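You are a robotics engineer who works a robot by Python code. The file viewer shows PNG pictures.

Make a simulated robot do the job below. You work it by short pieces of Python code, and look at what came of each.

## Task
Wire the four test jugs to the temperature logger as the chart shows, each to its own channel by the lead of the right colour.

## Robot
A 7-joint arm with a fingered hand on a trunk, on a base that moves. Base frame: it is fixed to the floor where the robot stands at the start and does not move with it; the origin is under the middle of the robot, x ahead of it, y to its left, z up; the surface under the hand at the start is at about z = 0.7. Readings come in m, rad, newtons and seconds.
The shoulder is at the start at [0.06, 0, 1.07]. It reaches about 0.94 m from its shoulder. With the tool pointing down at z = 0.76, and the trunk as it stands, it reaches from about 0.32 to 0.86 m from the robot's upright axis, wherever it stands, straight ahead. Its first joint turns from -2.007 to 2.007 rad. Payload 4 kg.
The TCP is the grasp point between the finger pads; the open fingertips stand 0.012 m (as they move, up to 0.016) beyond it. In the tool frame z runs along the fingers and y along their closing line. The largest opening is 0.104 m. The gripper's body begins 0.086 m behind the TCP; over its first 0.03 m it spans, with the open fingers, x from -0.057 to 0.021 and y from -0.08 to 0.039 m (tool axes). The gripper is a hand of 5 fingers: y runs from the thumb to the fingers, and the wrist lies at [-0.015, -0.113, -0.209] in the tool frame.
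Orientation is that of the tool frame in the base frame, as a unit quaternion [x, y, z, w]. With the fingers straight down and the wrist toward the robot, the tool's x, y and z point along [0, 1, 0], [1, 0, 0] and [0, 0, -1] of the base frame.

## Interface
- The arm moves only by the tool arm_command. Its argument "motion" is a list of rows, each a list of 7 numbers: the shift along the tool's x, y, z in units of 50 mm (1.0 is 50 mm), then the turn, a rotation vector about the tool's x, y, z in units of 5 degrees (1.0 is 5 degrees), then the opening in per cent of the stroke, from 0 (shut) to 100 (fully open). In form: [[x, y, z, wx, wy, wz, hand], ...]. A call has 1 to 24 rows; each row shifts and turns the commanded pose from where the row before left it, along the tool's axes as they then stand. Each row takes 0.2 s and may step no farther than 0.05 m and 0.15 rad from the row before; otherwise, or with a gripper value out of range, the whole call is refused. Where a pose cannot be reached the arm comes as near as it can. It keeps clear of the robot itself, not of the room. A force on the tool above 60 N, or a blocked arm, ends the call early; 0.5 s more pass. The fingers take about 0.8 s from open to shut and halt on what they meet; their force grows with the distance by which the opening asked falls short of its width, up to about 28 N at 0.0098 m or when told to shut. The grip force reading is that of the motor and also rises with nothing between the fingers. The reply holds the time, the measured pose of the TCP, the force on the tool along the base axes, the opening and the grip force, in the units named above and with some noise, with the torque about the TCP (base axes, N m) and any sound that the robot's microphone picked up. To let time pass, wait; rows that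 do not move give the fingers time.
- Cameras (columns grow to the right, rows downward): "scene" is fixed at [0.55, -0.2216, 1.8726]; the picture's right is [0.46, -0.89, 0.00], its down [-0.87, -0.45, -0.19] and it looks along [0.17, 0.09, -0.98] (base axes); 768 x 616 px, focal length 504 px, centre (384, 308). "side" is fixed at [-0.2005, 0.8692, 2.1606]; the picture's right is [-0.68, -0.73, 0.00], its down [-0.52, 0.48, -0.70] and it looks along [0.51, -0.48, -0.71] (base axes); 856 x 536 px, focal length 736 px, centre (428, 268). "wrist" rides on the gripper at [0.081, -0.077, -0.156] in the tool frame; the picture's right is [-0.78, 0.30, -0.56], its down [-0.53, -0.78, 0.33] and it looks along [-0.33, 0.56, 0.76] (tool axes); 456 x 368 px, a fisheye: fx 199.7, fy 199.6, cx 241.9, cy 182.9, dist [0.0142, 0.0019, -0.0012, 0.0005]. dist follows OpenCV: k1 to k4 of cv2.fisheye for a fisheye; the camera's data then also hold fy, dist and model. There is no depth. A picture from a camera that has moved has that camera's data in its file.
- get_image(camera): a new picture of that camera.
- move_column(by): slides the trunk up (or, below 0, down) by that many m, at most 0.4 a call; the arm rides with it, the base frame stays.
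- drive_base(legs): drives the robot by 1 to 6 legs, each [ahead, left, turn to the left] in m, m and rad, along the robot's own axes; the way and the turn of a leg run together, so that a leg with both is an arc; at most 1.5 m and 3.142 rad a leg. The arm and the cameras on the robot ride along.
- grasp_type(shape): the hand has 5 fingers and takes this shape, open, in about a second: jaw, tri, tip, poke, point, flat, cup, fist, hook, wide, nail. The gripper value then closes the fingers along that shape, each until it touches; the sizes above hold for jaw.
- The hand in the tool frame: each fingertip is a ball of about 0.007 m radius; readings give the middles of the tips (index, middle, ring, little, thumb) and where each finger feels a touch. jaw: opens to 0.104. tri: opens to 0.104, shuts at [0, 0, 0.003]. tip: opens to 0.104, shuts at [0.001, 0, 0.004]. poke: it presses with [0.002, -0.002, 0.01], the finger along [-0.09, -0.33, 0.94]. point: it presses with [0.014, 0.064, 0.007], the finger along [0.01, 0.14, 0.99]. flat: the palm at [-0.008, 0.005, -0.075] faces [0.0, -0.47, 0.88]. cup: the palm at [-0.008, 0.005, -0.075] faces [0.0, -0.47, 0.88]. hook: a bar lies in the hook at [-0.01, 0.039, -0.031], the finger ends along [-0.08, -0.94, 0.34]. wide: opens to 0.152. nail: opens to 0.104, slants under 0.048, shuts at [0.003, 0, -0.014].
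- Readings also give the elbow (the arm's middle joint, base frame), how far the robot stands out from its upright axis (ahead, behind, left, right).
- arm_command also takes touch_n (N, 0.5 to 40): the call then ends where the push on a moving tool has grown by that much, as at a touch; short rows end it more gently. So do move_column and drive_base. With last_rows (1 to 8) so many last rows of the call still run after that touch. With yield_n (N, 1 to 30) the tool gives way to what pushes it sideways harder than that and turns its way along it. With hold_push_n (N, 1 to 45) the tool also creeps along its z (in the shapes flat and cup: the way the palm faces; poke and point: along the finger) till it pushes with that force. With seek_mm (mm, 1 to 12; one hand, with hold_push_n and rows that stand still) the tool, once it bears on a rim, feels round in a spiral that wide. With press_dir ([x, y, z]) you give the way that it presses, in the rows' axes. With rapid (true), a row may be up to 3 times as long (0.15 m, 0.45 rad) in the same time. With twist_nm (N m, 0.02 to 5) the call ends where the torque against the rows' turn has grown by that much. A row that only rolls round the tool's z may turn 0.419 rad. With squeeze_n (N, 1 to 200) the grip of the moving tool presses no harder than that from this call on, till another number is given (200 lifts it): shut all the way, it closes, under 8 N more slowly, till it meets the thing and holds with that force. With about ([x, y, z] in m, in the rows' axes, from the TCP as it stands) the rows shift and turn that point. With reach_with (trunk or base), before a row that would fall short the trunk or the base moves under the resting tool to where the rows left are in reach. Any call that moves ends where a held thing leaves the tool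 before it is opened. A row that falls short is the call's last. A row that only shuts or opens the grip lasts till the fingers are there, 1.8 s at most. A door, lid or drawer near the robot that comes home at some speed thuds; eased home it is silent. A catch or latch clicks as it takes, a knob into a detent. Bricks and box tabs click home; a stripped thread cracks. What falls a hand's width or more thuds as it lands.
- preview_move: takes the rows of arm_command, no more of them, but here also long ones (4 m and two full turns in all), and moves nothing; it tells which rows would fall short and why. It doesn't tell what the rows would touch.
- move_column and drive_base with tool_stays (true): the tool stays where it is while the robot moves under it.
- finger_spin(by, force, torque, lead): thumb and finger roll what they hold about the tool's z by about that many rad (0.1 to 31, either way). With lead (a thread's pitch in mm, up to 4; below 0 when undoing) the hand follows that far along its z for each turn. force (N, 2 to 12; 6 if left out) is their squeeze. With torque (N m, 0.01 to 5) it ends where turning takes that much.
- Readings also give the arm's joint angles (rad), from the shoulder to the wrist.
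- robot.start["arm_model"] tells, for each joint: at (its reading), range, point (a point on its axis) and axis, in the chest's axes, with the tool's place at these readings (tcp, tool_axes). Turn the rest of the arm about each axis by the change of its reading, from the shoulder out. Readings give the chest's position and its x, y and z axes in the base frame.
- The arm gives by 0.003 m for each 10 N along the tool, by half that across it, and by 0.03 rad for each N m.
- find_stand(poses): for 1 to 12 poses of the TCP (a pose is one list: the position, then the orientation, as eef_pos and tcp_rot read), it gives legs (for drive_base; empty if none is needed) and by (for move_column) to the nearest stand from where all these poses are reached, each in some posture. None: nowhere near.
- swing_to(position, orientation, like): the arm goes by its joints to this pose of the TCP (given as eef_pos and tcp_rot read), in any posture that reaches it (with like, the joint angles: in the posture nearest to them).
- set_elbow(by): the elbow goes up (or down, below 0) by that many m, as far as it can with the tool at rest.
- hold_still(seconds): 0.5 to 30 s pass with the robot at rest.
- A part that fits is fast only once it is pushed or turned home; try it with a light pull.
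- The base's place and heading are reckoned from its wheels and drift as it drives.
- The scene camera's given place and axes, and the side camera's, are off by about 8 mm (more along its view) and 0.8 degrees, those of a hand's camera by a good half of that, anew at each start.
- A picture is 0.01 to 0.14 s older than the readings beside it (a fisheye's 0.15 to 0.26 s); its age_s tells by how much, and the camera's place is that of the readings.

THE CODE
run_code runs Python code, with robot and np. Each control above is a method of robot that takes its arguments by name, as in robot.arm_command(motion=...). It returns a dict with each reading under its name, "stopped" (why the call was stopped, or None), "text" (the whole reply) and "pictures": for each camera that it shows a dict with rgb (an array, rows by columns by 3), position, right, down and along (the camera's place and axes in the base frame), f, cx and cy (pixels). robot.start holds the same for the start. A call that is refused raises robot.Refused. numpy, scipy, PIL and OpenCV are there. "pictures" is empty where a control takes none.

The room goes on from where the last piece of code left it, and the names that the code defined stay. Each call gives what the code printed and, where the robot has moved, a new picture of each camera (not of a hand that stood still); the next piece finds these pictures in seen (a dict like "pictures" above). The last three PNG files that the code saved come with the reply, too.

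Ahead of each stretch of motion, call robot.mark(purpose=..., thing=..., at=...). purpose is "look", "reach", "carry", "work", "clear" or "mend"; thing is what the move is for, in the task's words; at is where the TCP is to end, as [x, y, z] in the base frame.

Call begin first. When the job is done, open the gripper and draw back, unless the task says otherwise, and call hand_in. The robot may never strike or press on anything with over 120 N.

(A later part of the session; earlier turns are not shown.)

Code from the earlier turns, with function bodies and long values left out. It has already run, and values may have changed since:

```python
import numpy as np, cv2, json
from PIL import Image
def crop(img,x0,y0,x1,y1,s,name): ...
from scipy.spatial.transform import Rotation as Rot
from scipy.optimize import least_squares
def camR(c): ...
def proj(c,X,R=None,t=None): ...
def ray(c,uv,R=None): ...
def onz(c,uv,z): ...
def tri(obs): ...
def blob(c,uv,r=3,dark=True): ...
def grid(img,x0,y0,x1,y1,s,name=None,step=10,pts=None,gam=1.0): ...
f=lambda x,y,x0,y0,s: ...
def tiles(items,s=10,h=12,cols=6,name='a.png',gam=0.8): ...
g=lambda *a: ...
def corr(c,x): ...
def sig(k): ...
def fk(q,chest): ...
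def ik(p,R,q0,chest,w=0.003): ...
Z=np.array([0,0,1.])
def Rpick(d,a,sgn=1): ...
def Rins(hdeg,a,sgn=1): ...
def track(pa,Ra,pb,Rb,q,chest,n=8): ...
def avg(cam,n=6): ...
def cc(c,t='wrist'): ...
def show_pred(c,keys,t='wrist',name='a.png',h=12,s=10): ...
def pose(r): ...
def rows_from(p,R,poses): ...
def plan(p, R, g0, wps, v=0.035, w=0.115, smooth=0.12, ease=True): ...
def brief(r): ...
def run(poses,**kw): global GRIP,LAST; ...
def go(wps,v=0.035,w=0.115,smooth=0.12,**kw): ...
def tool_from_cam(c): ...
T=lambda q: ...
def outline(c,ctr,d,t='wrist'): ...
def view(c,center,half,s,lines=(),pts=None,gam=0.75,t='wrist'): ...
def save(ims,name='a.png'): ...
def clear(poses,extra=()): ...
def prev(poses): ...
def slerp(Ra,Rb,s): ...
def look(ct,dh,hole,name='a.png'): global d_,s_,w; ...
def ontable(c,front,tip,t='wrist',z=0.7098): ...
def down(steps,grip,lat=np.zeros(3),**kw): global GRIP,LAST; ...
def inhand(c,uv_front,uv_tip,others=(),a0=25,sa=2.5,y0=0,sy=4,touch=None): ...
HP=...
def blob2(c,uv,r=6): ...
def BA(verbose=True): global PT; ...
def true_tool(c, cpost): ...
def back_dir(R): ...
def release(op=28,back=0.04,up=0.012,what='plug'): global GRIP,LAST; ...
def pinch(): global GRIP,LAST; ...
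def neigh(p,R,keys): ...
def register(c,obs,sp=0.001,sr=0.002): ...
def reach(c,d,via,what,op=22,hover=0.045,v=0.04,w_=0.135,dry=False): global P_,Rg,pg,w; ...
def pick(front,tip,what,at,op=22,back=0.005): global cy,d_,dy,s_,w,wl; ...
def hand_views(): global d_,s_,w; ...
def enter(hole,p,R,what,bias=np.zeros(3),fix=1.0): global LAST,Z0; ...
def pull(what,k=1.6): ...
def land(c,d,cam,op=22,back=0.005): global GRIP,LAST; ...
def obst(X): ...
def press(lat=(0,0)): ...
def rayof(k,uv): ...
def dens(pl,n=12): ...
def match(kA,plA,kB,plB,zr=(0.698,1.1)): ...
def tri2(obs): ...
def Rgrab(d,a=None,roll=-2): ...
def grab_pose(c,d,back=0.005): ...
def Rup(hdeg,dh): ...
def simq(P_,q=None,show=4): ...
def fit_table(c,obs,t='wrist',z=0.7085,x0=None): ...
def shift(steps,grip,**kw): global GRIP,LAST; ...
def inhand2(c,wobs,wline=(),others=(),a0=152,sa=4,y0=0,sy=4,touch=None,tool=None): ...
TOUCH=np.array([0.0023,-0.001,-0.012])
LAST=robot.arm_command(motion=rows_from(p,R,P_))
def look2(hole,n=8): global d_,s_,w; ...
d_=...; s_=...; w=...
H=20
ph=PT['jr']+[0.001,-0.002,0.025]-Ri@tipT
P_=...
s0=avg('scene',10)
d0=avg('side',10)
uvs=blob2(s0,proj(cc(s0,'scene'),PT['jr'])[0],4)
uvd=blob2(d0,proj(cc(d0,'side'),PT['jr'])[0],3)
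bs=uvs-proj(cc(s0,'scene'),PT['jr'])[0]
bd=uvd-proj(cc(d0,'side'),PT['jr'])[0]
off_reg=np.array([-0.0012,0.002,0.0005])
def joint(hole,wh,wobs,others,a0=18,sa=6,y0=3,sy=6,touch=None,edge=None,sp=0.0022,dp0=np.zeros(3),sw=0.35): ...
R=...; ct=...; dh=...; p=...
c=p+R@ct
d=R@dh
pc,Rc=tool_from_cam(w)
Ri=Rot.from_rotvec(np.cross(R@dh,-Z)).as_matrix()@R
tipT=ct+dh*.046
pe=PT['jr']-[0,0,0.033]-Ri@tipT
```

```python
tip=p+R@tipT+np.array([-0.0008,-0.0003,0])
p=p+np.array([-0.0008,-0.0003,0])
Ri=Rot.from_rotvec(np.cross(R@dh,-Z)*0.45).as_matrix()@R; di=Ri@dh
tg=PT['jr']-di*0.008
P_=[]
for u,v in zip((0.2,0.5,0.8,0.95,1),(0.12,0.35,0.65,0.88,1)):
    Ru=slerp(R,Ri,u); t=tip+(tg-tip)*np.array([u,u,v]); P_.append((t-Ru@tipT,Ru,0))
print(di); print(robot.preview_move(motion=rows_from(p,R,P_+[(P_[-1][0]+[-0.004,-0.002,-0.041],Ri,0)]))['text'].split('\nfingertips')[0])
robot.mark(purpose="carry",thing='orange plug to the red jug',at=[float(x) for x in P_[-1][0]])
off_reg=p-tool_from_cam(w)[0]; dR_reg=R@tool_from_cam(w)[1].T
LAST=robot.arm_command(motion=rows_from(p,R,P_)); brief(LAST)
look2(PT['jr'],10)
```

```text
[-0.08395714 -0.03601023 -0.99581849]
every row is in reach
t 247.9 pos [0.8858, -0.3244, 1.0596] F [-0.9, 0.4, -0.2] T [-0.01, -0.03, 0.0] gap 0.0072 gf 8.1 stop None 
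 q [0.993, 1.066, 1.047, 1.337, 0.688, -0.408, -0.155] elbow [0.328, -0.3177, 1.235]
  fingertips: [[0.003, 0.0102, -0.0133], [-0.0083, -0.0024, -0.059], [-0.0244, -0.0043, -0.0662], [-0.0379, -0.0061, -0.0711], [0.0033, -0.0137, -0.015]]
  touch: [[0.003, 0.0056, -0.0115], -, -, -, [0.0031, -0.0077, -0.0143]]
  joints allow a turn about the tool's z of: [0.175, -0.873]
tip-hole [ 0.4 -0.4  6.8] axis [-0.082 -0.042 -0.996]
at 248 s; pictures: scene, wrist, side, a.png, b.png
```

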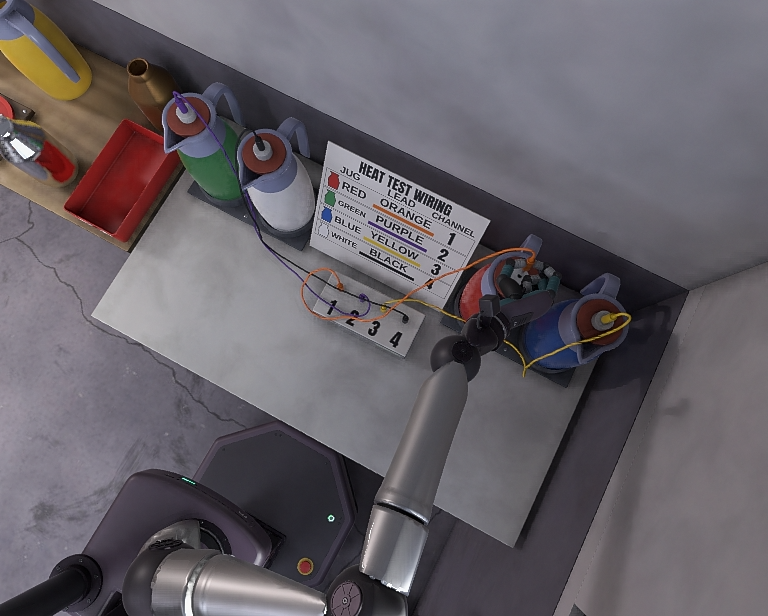

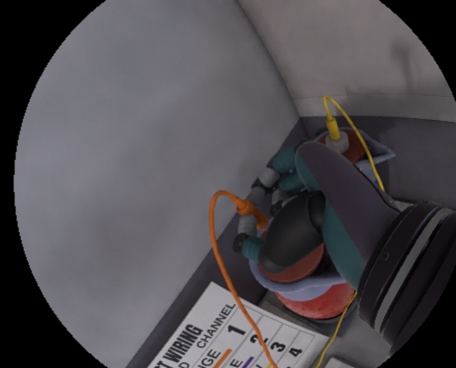

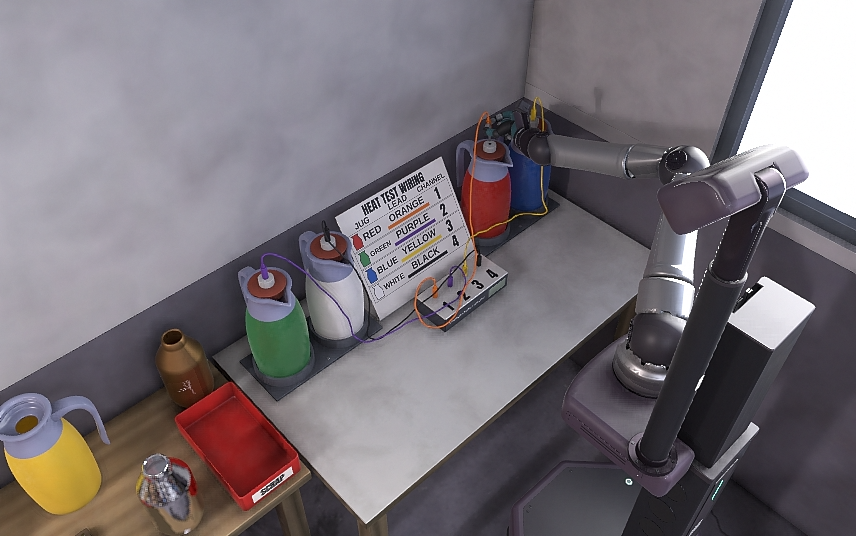

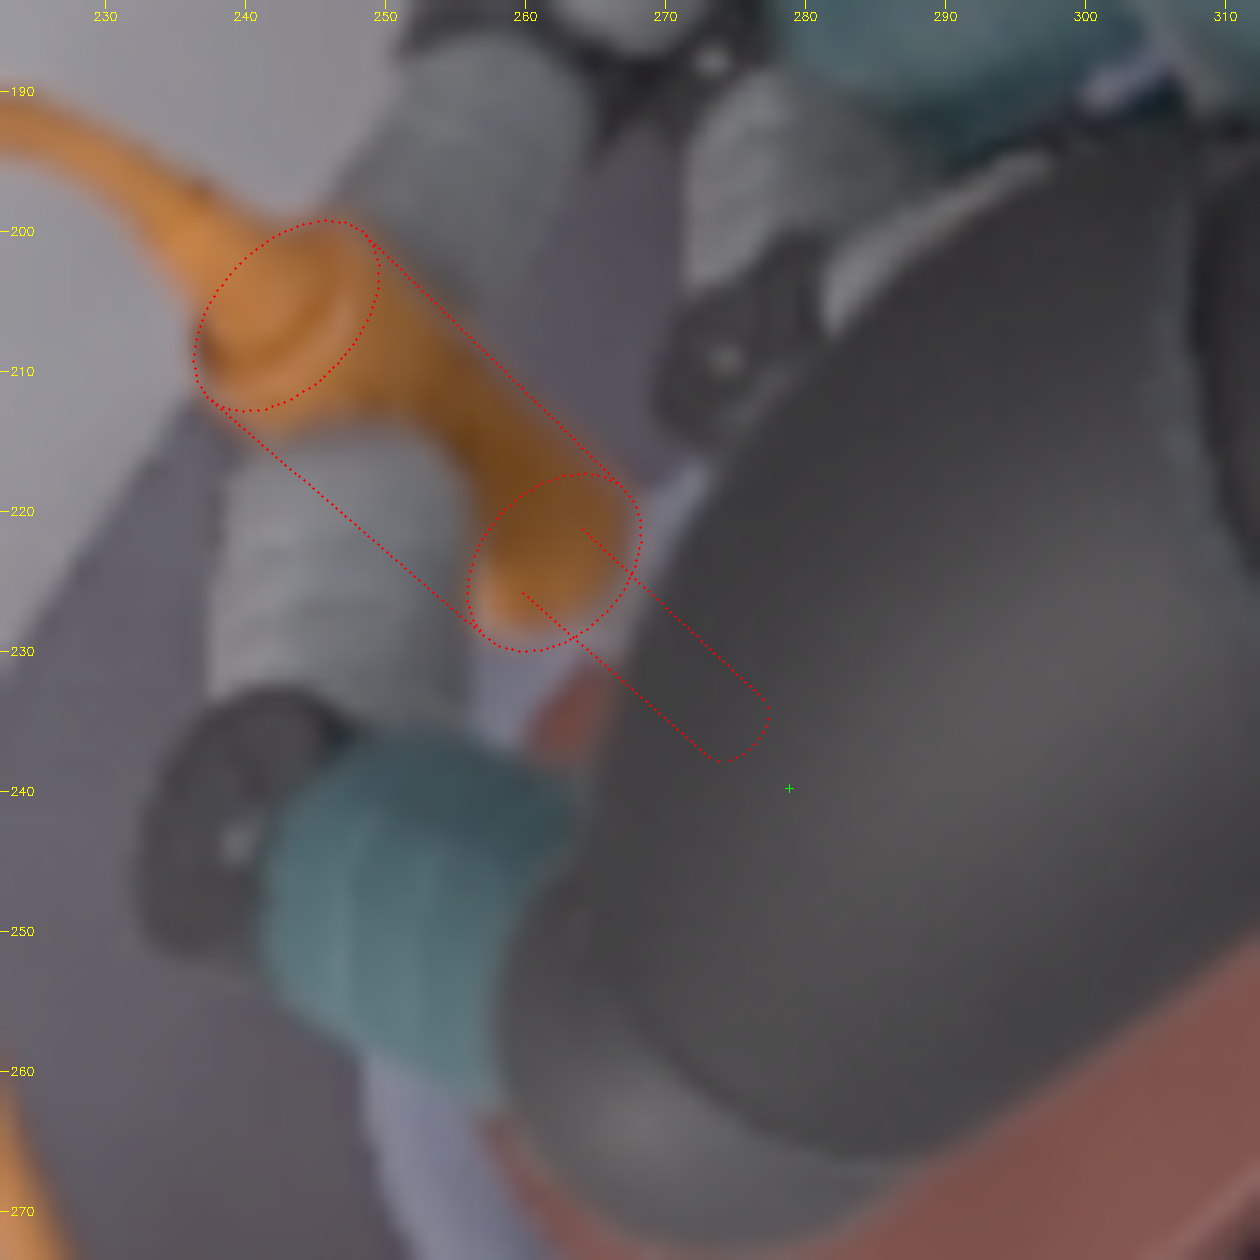

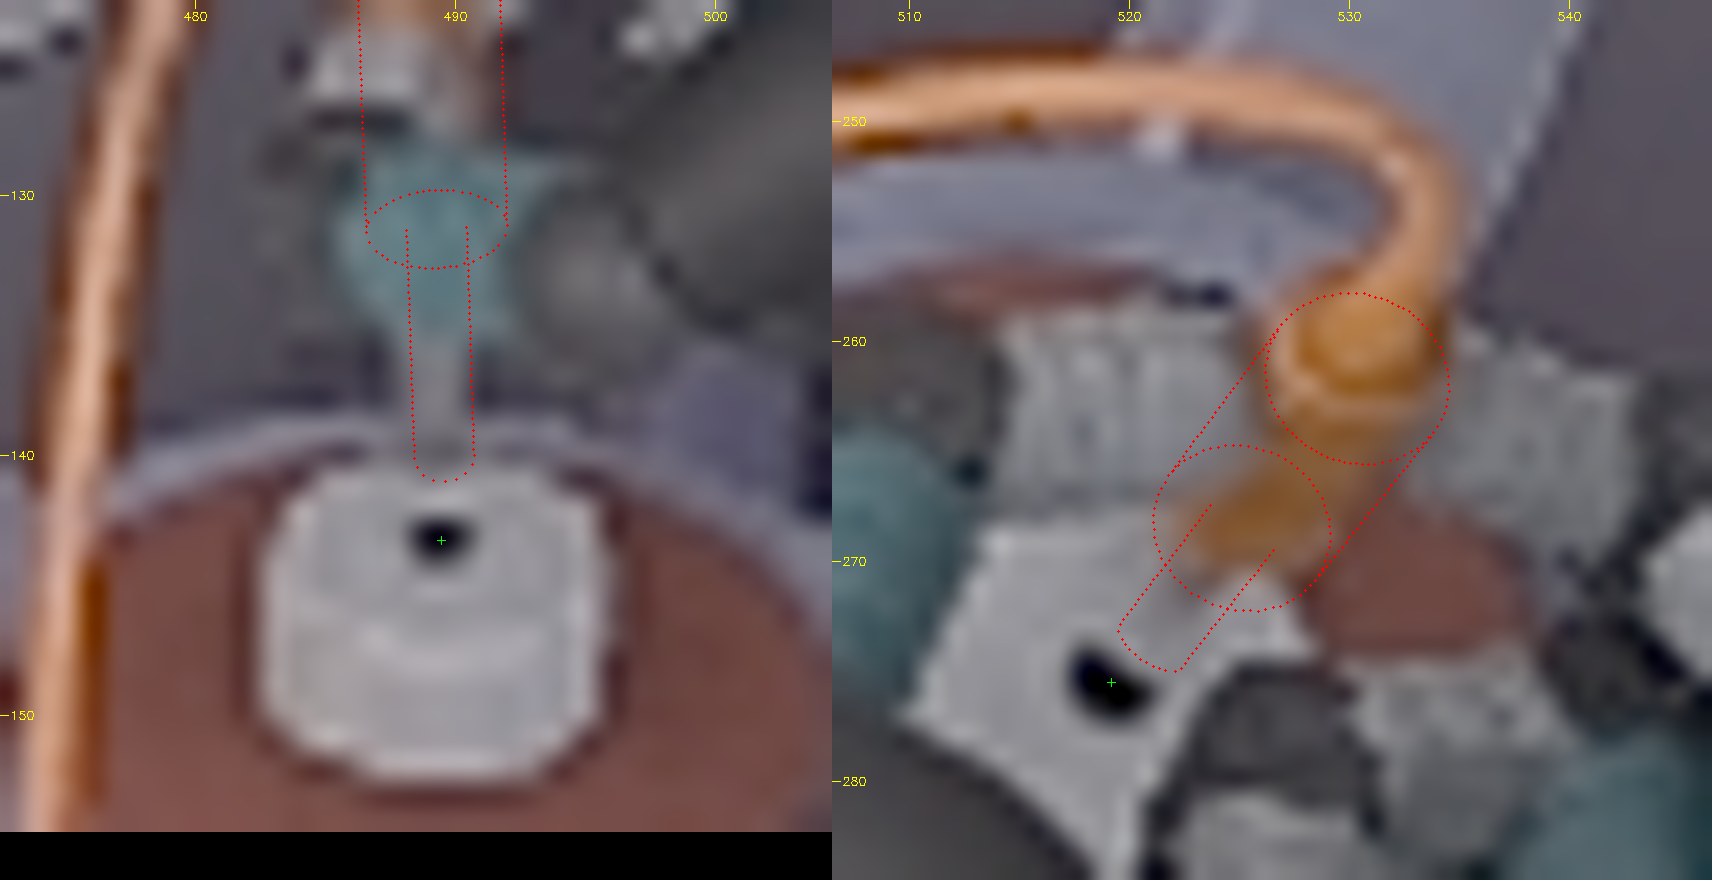

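```python
what='orange plug into the red jug'
pm,Rm=pose(LAST); Z0=pm[2]-0.0075
L=np.array([[-0.3,-0.4,-2.5],[-0.4,-0.6,-5.0],[-0.5,-0.7,-7.5],[-0.7,-0.8,-10],[-1.0,-0.95,-12.5],[-1.8,-1.3,-14.8],[-2.8,-1.8,-17],[-3.8,-2.3,-19.2],[-4.5,-2.7,-21.5]])/1000
robot.mark(purpose="work",thing=what,at=[float(x) for x in pm+[-0.0045,-0.0027,-0.0395]])
shift(np.diff(np.vstack([np.zeros(3),L]),axis=0),0,touch_n=4.5)
print('depth',Z0-LAST['eef_pos'][2])
look2(PT['jr'],8)
```

```text
t 250.4 pos [0.8802, -0.3257, 1.0411] F [0.5, -0.7, 3.9] T [0.01, 0.0, 0.0] gap 0.008 gf 18.0 stop None 
 q [1.023, 1.131, 1.089, 1.36, 0.595, -0.442, -0.136] elbow [0.3263, -0.3287, 1.2197]
  fingertips: [[0.0032, 0.0095, -0.0143], [-0.0083, -0.0024, -0.059], [-0.0244, -0.0043, -0.0662], [-0.0379, -0.0061, -0.0711], [0.0033, -0.0137, -0.015]]
  touch: [[0.001, 0.0051, -0.0093], -, -, -, [0.0016, -0.0077, -0.0135]]
  joints allow a turn about the tool's z of: [0.175, -0.873]
depth 0.01100000000000012
tip-hole [ -4.   -1.6 -11. ] axis [-0.081 -0.04  -0.996]
at 250 s; pictures: scene, wrist, side, a.png, b.png
```

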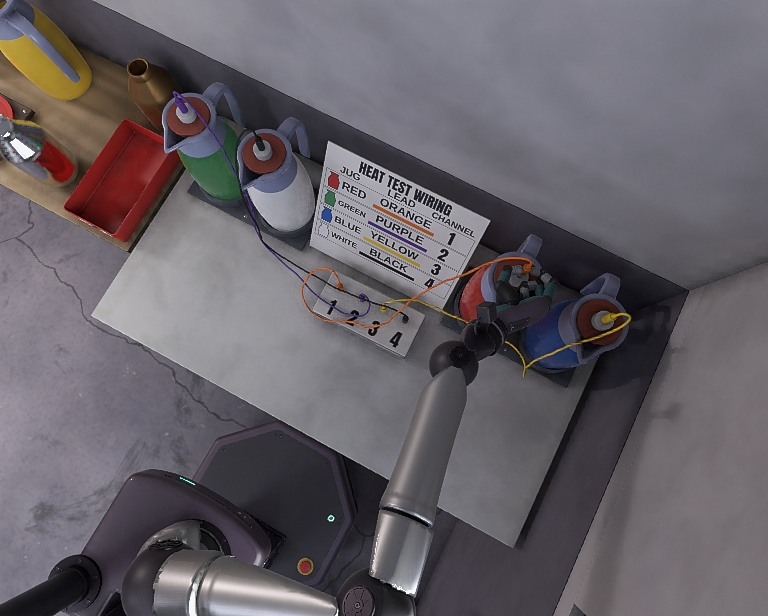

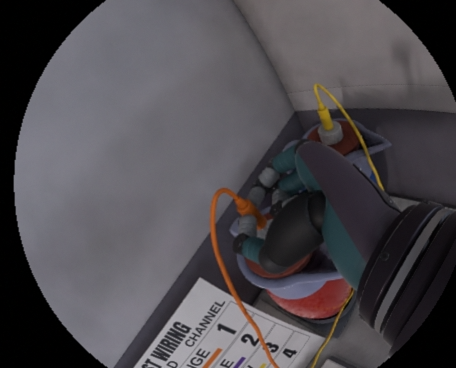

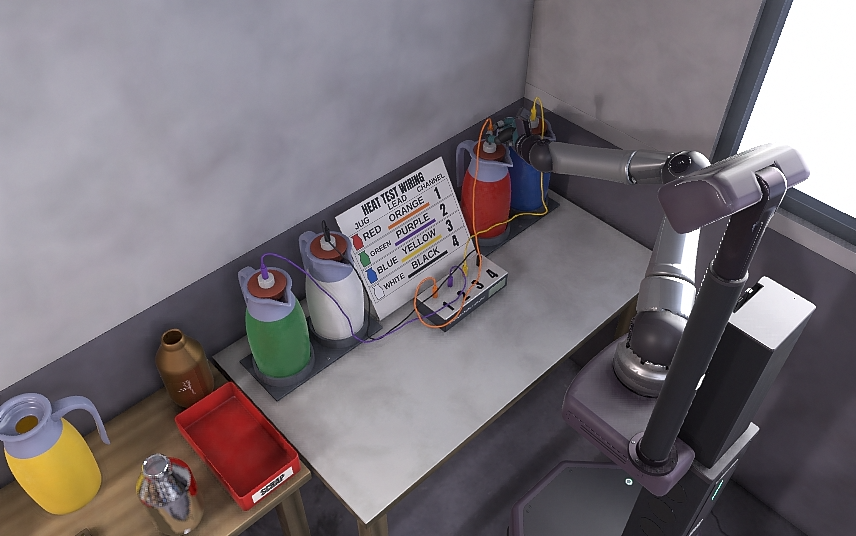

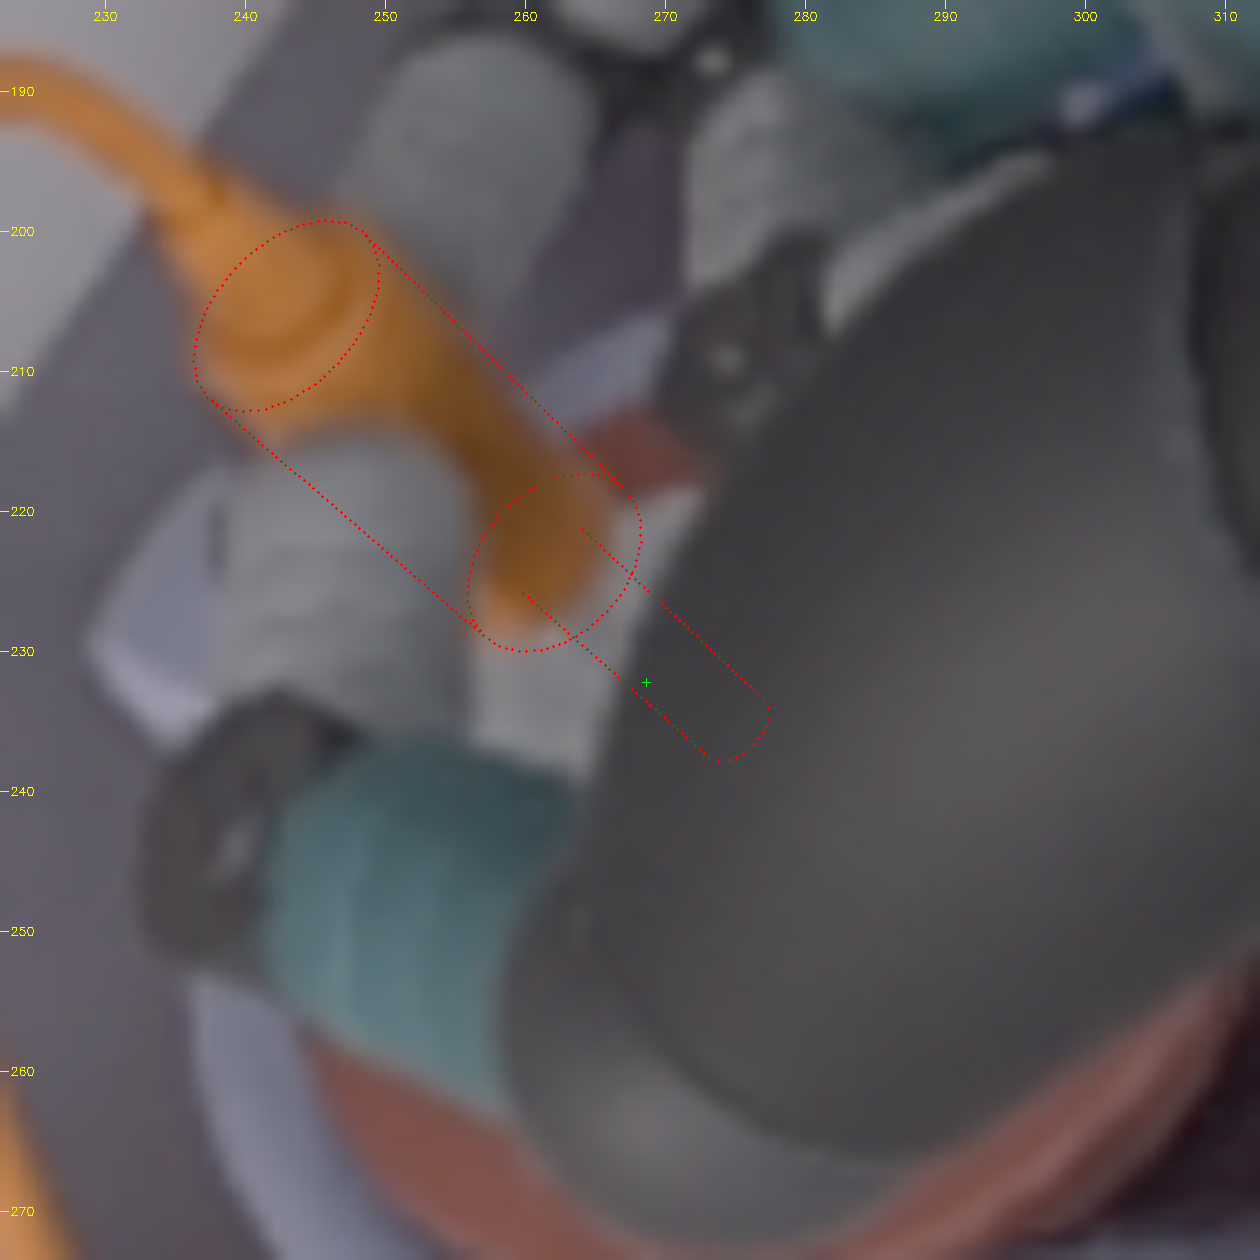

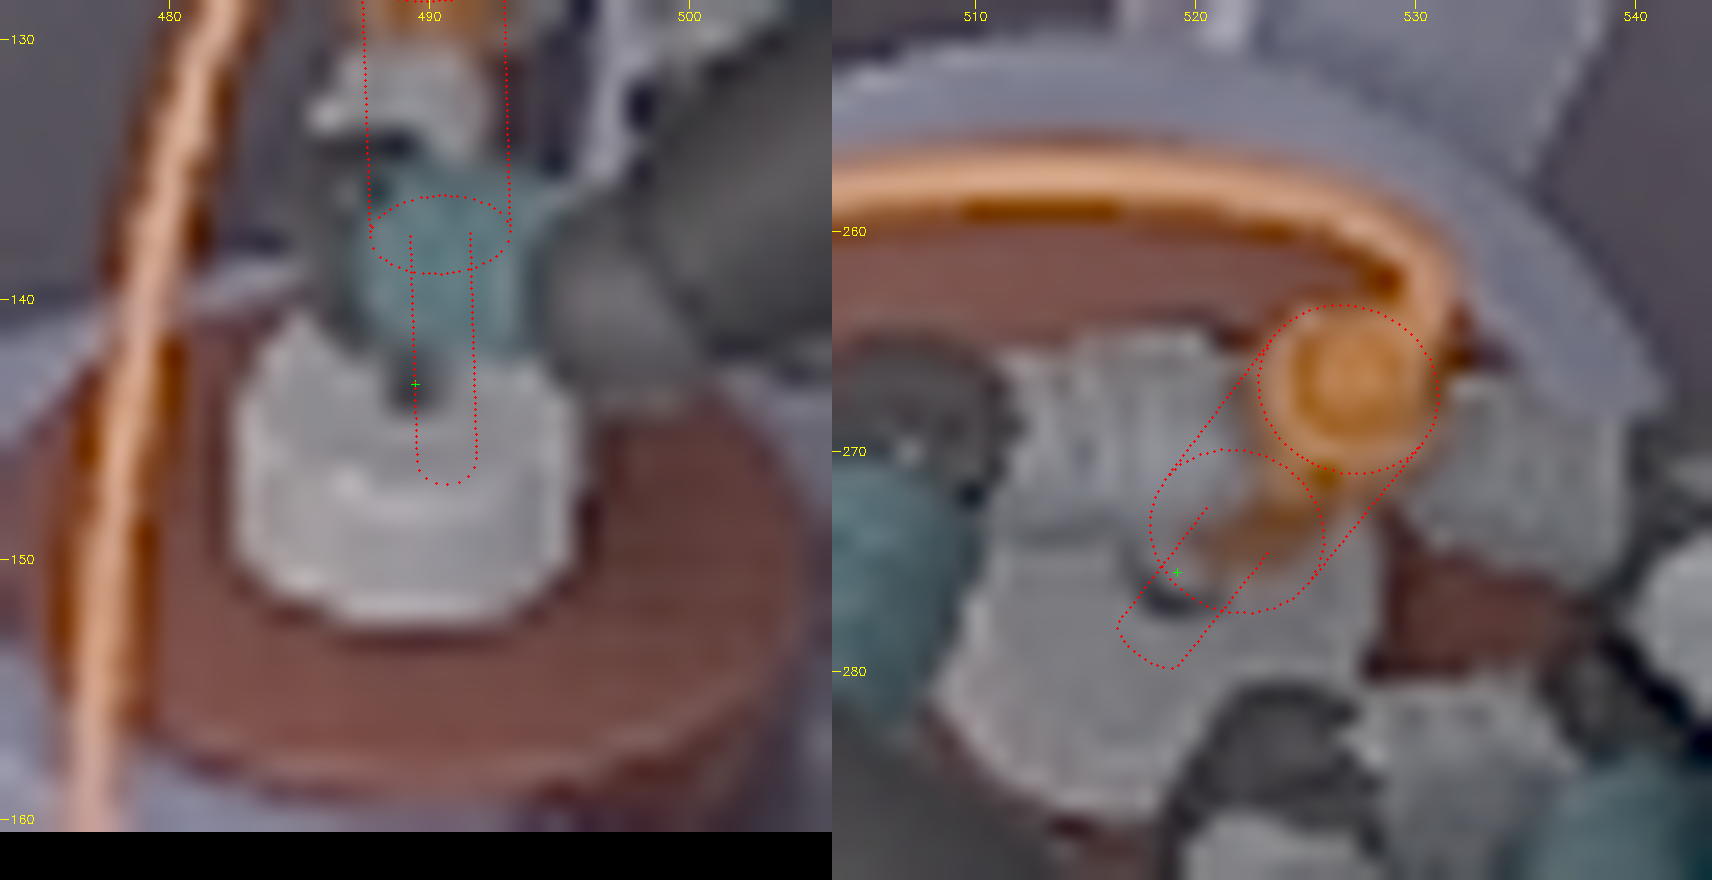

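```python
ks=cc(s_,'scene'); X=onz(ks,(526.6,266.8),PT['jr'][2]+0.051); e=X-PT['jr']; print('rear off mm',np.round(e*1000,1), proj(cc(d_,'side'),PT['jr']+[0,0,0.051]))
lat=-np.clip(e[:2]*0.5,-0.001,0.001)
press(lat=tuple(lat))
if 'snap' in LAST['text']:
    pull(what)
look2(PT['jr'],5)
```

```text
rear off mm [ 1.3  1.7 51. ] [[490.66367717 127.04852162]]
t 253.8 pos [0.8782, -0.3271, 1.0194] F [-3.1, 1.2, 3.2] T [-0.03, -0.04, 0.0] gap 0.0073 gf 26.7 stop stopped in row 14: the force on the tool changed by as much as was asked; the commanded pose now lies on the row's line, as far along as the tool got 
 q [1.03, 1.183, 1.1, 1.365, 0.513, -0.461, -0.099] elbow [0.3256, -0.3374, 1.2018]
  fingertips: [[0.0043, 0.0089, -0.0137], [-0.0082, -0.0021, -0.0579], [-0.0244, -0.0043, -0.0662], [-0.0379, -0.0061, -0.0711], [0.0048, -0.0129, -0.0159]]
  touch: [[0.0018, 0.0044, -0.0112], -, -, -, [0.0047, -0.0081, -0.0136]]
  joints allow a turn about the tool's z of: [1.92, -0.873]
  heard: snap
  stopped in row 14: the force on the tool changed by as much as was asked; the commanded pose now lies on the row's line, as far along as the tool got
depth 0.0327
t 254.6 pos [0.8797, -0.3261, 1.02] F [-2.9, 2.8, -5.1] T [0.01, -0.11, -0.05] gap 0.0068 gf 26.8 stop None 
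 q [1.031, 1.178, 1.1, 1.368, 0.52, -0.459, -0.099] elbow [0.3248, -0.337, 1.2044]
  mean force: [-2.65, 1.9, -4.59]
  fingertips: [[0.0043, 0.0089, -0.0137], [-0.0082, -0.0021, -0.0579], [-0.0244, -0.0043, -0.0662], [-0.0379, -0.0061, -0.0711], [0.0035, -0.0136, -0.0149]]
  touch: [[0.0025, 0.005, -0.0115], -, -, -, [0.0033, -0.0083, -0.0126]]
  joints allow a turn about the tool's z of: [1.92, -0.873]
tip-hole [ -5.1  -2.1 -32.5] axis [-0.083 -0.038 -0.996]
at 255 s; pictures: scene, wrist, side, a.png, b.png
```

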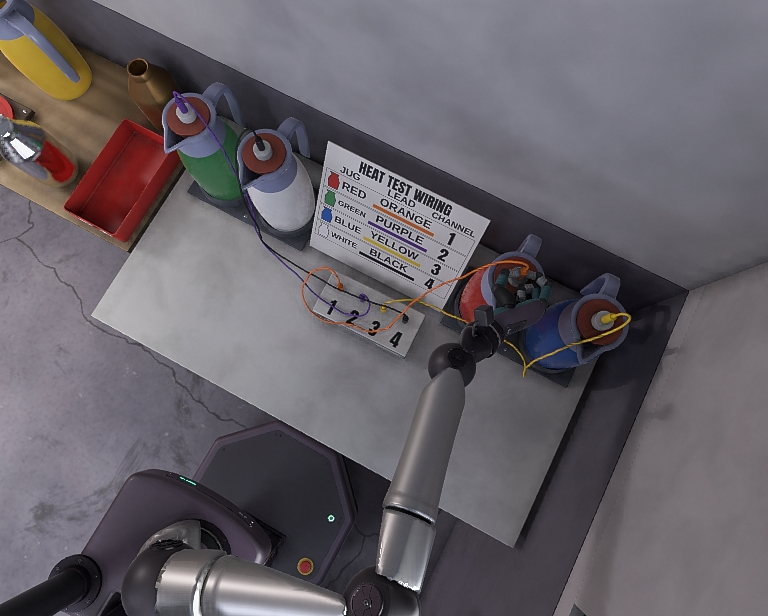

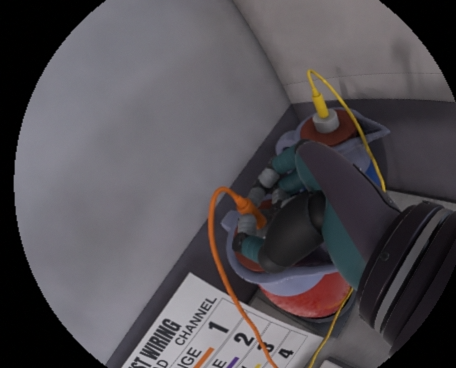

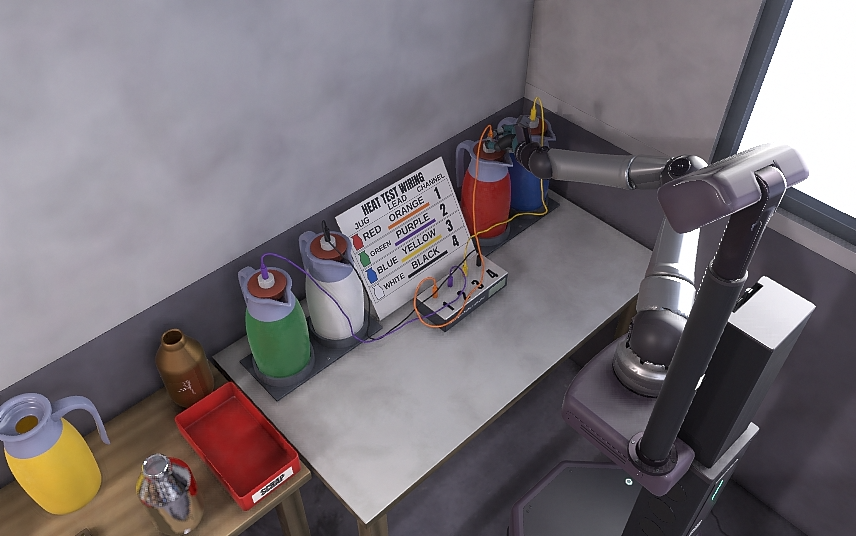

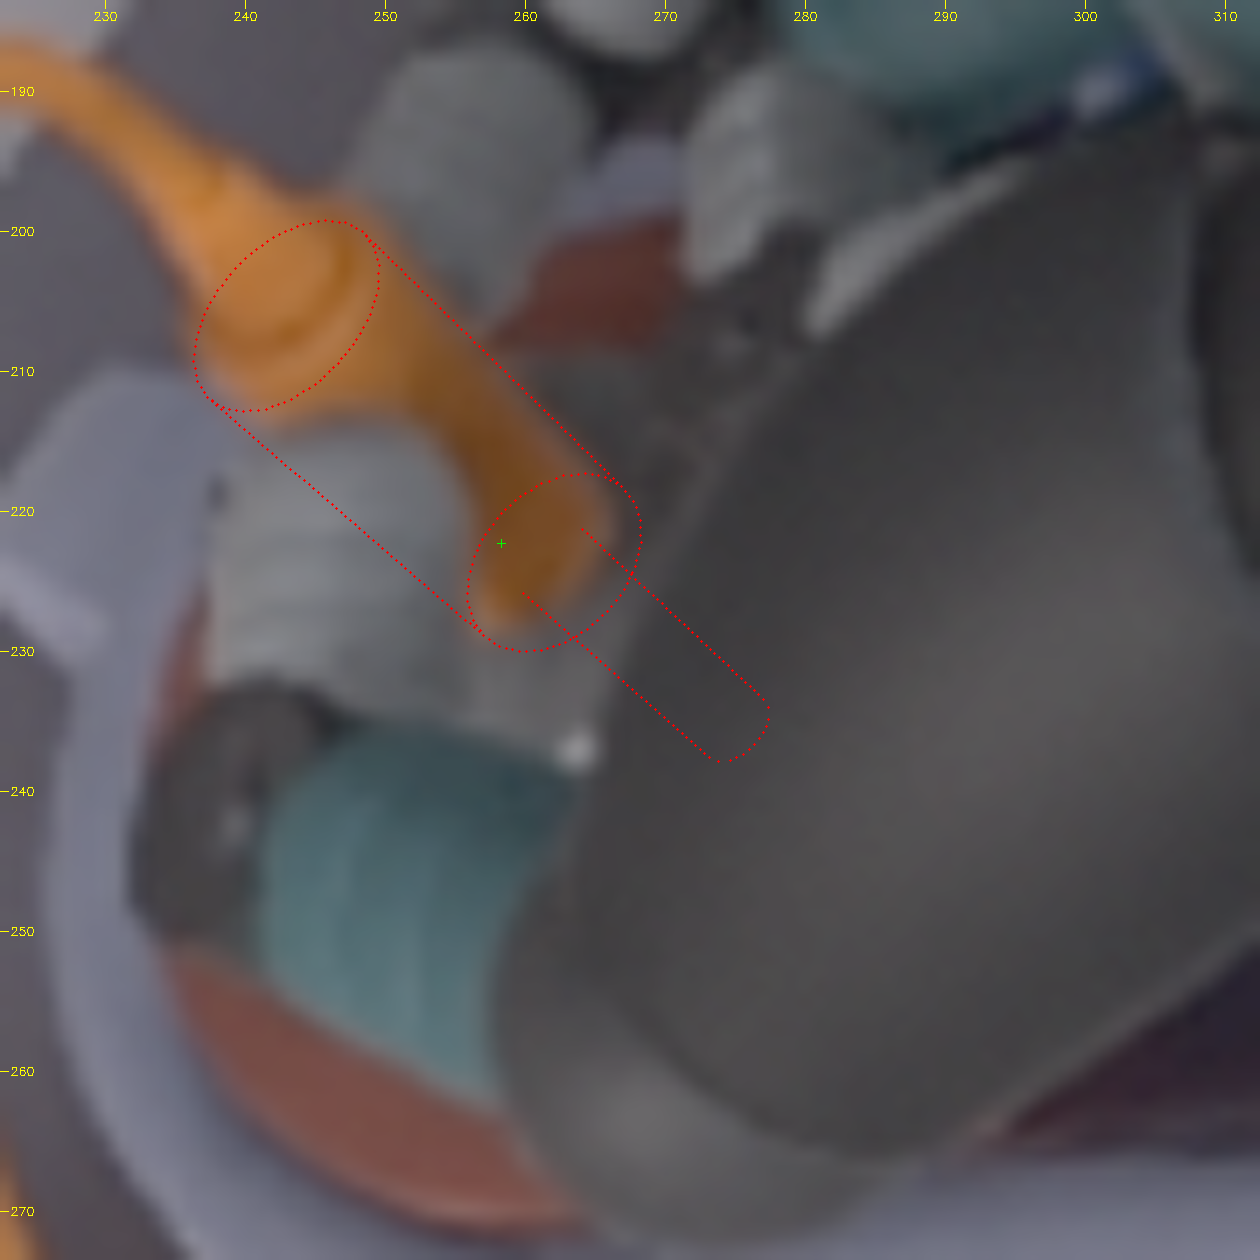

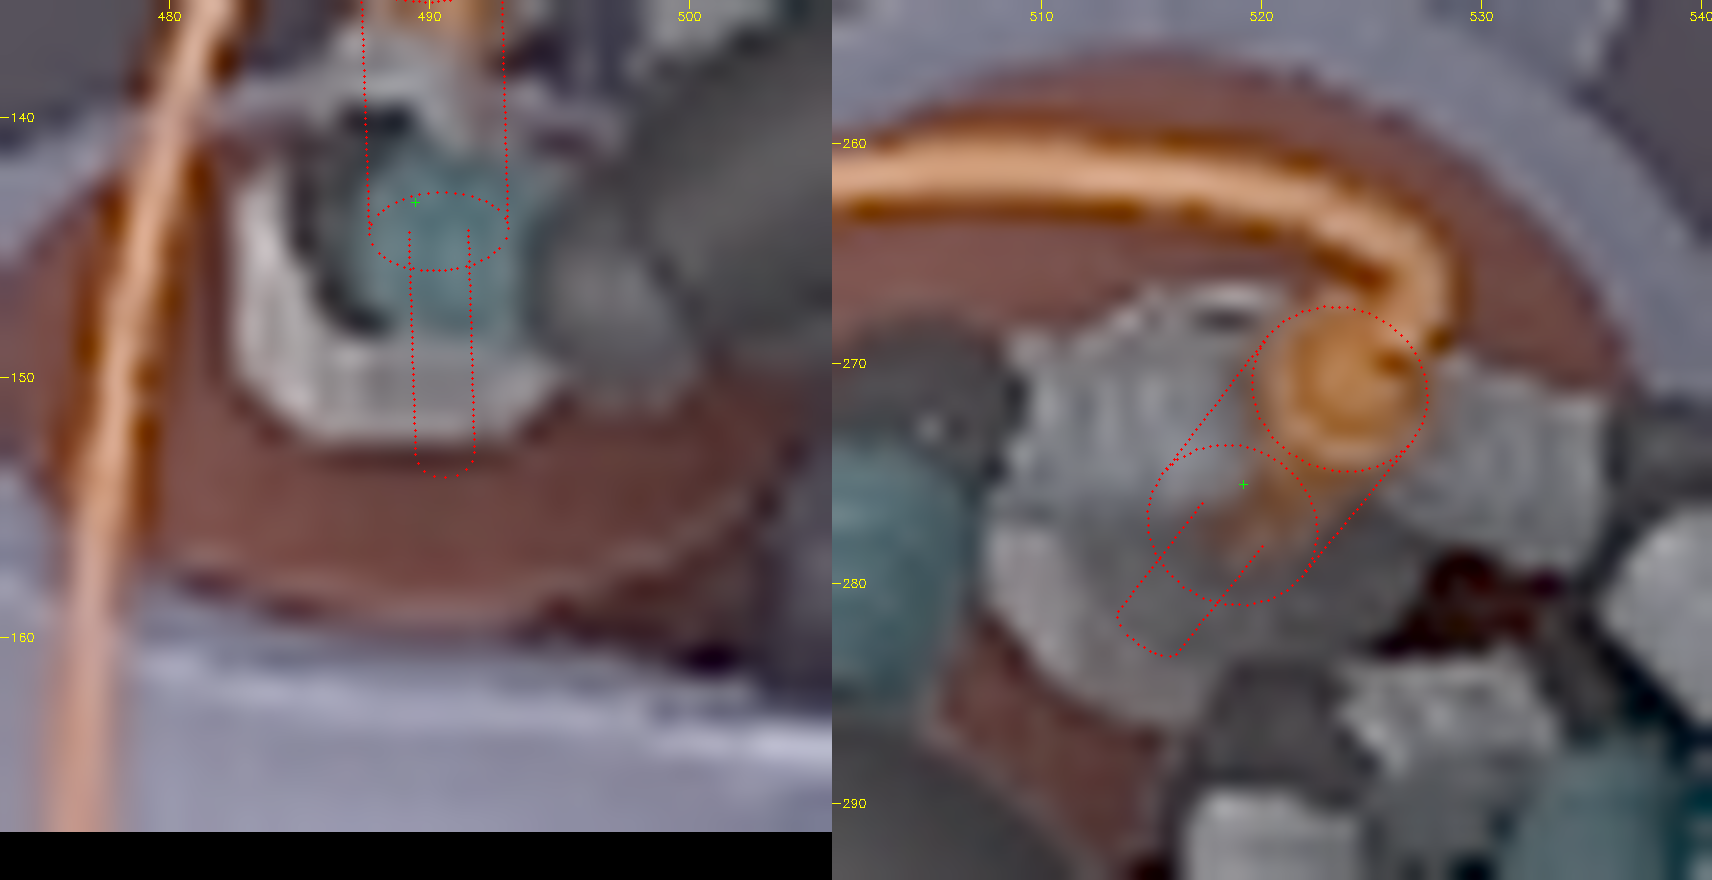

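```python
p,R=pose(LAST); b=back_dir(R)
P_=[(p+b*s+[0,0,u],R,o) for s,u,o in [(0,0,24),(0.011,0.001,24),(0.03,0.007,24),(0.055,0.019,26),(0.09,0.036,45),(0.125,0.052,70),(0.155,0.063,90),(0.17,0.068,100)]]
robot.mark(purpose="clear",thing='orange plug in the red jug',at=[float(x) for x in P_[-1][0]])
run(P_)
w=avg('wrist',8); s_=avg('scene',8); d_=avg('side',8)
keys=['jg','jw','jr','jb','c1','c2','c3','c4']
def row(c,t,ks,half,s):
    return [view(c,PT[k]+[0,0,0.012],half,s,outline(c,PT[k]+[0,0,0.016],-Z,t)[:],t=t,gam=0.7) for k in ks]
im=np.vstack([np.hstack(row(d_,'side',keys[:4],16,13)),np.hstack(row(d_,'side',keys[4:],16,13))]); Image.fromarray(im).save('a.png')
im=np.vstack([np.hstack(row(s_,'scene',keys[:4],16,13)),np.hstack(row(s_,'scene',keys[4:],16,13))]); Image.fromarray(im).save('b.png')
save([grid(d_['rgb'],225,80,585,400,4,gam=0.8)],'c.png')
```

```text
t 258.2 pos [0.7187, -0.386, 1.0906] F [0.3, 0.5, -0.1] T [-0.01, 0.0, 0.0] gap 0.0985 gf 0.0 stop None 
 q [1.55, 0.929, 1.257, 1.752, 0.51, -0.298, -0.031] elbow [0.1653, -0.3386, 1.2814]
  fingertips: [[0.0013, 0.0582, 0.0022], [-0.0088, -0.0028, -0.0464], [-0.0252, -0.0079, -0.0546], [-0.0359, -0.0078, -0.0626], [0.0002, -0.0591, 0.0018]]
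  joints allow a turn about the tool's z of: [0.175, -1.222]
 rows 8 err mm [-1.5 -1.   2.6] deg [-0.16 -0.03  0.03]
at 258 s; pictures: scene, wrist, side, a.png, b.png, c.png
```

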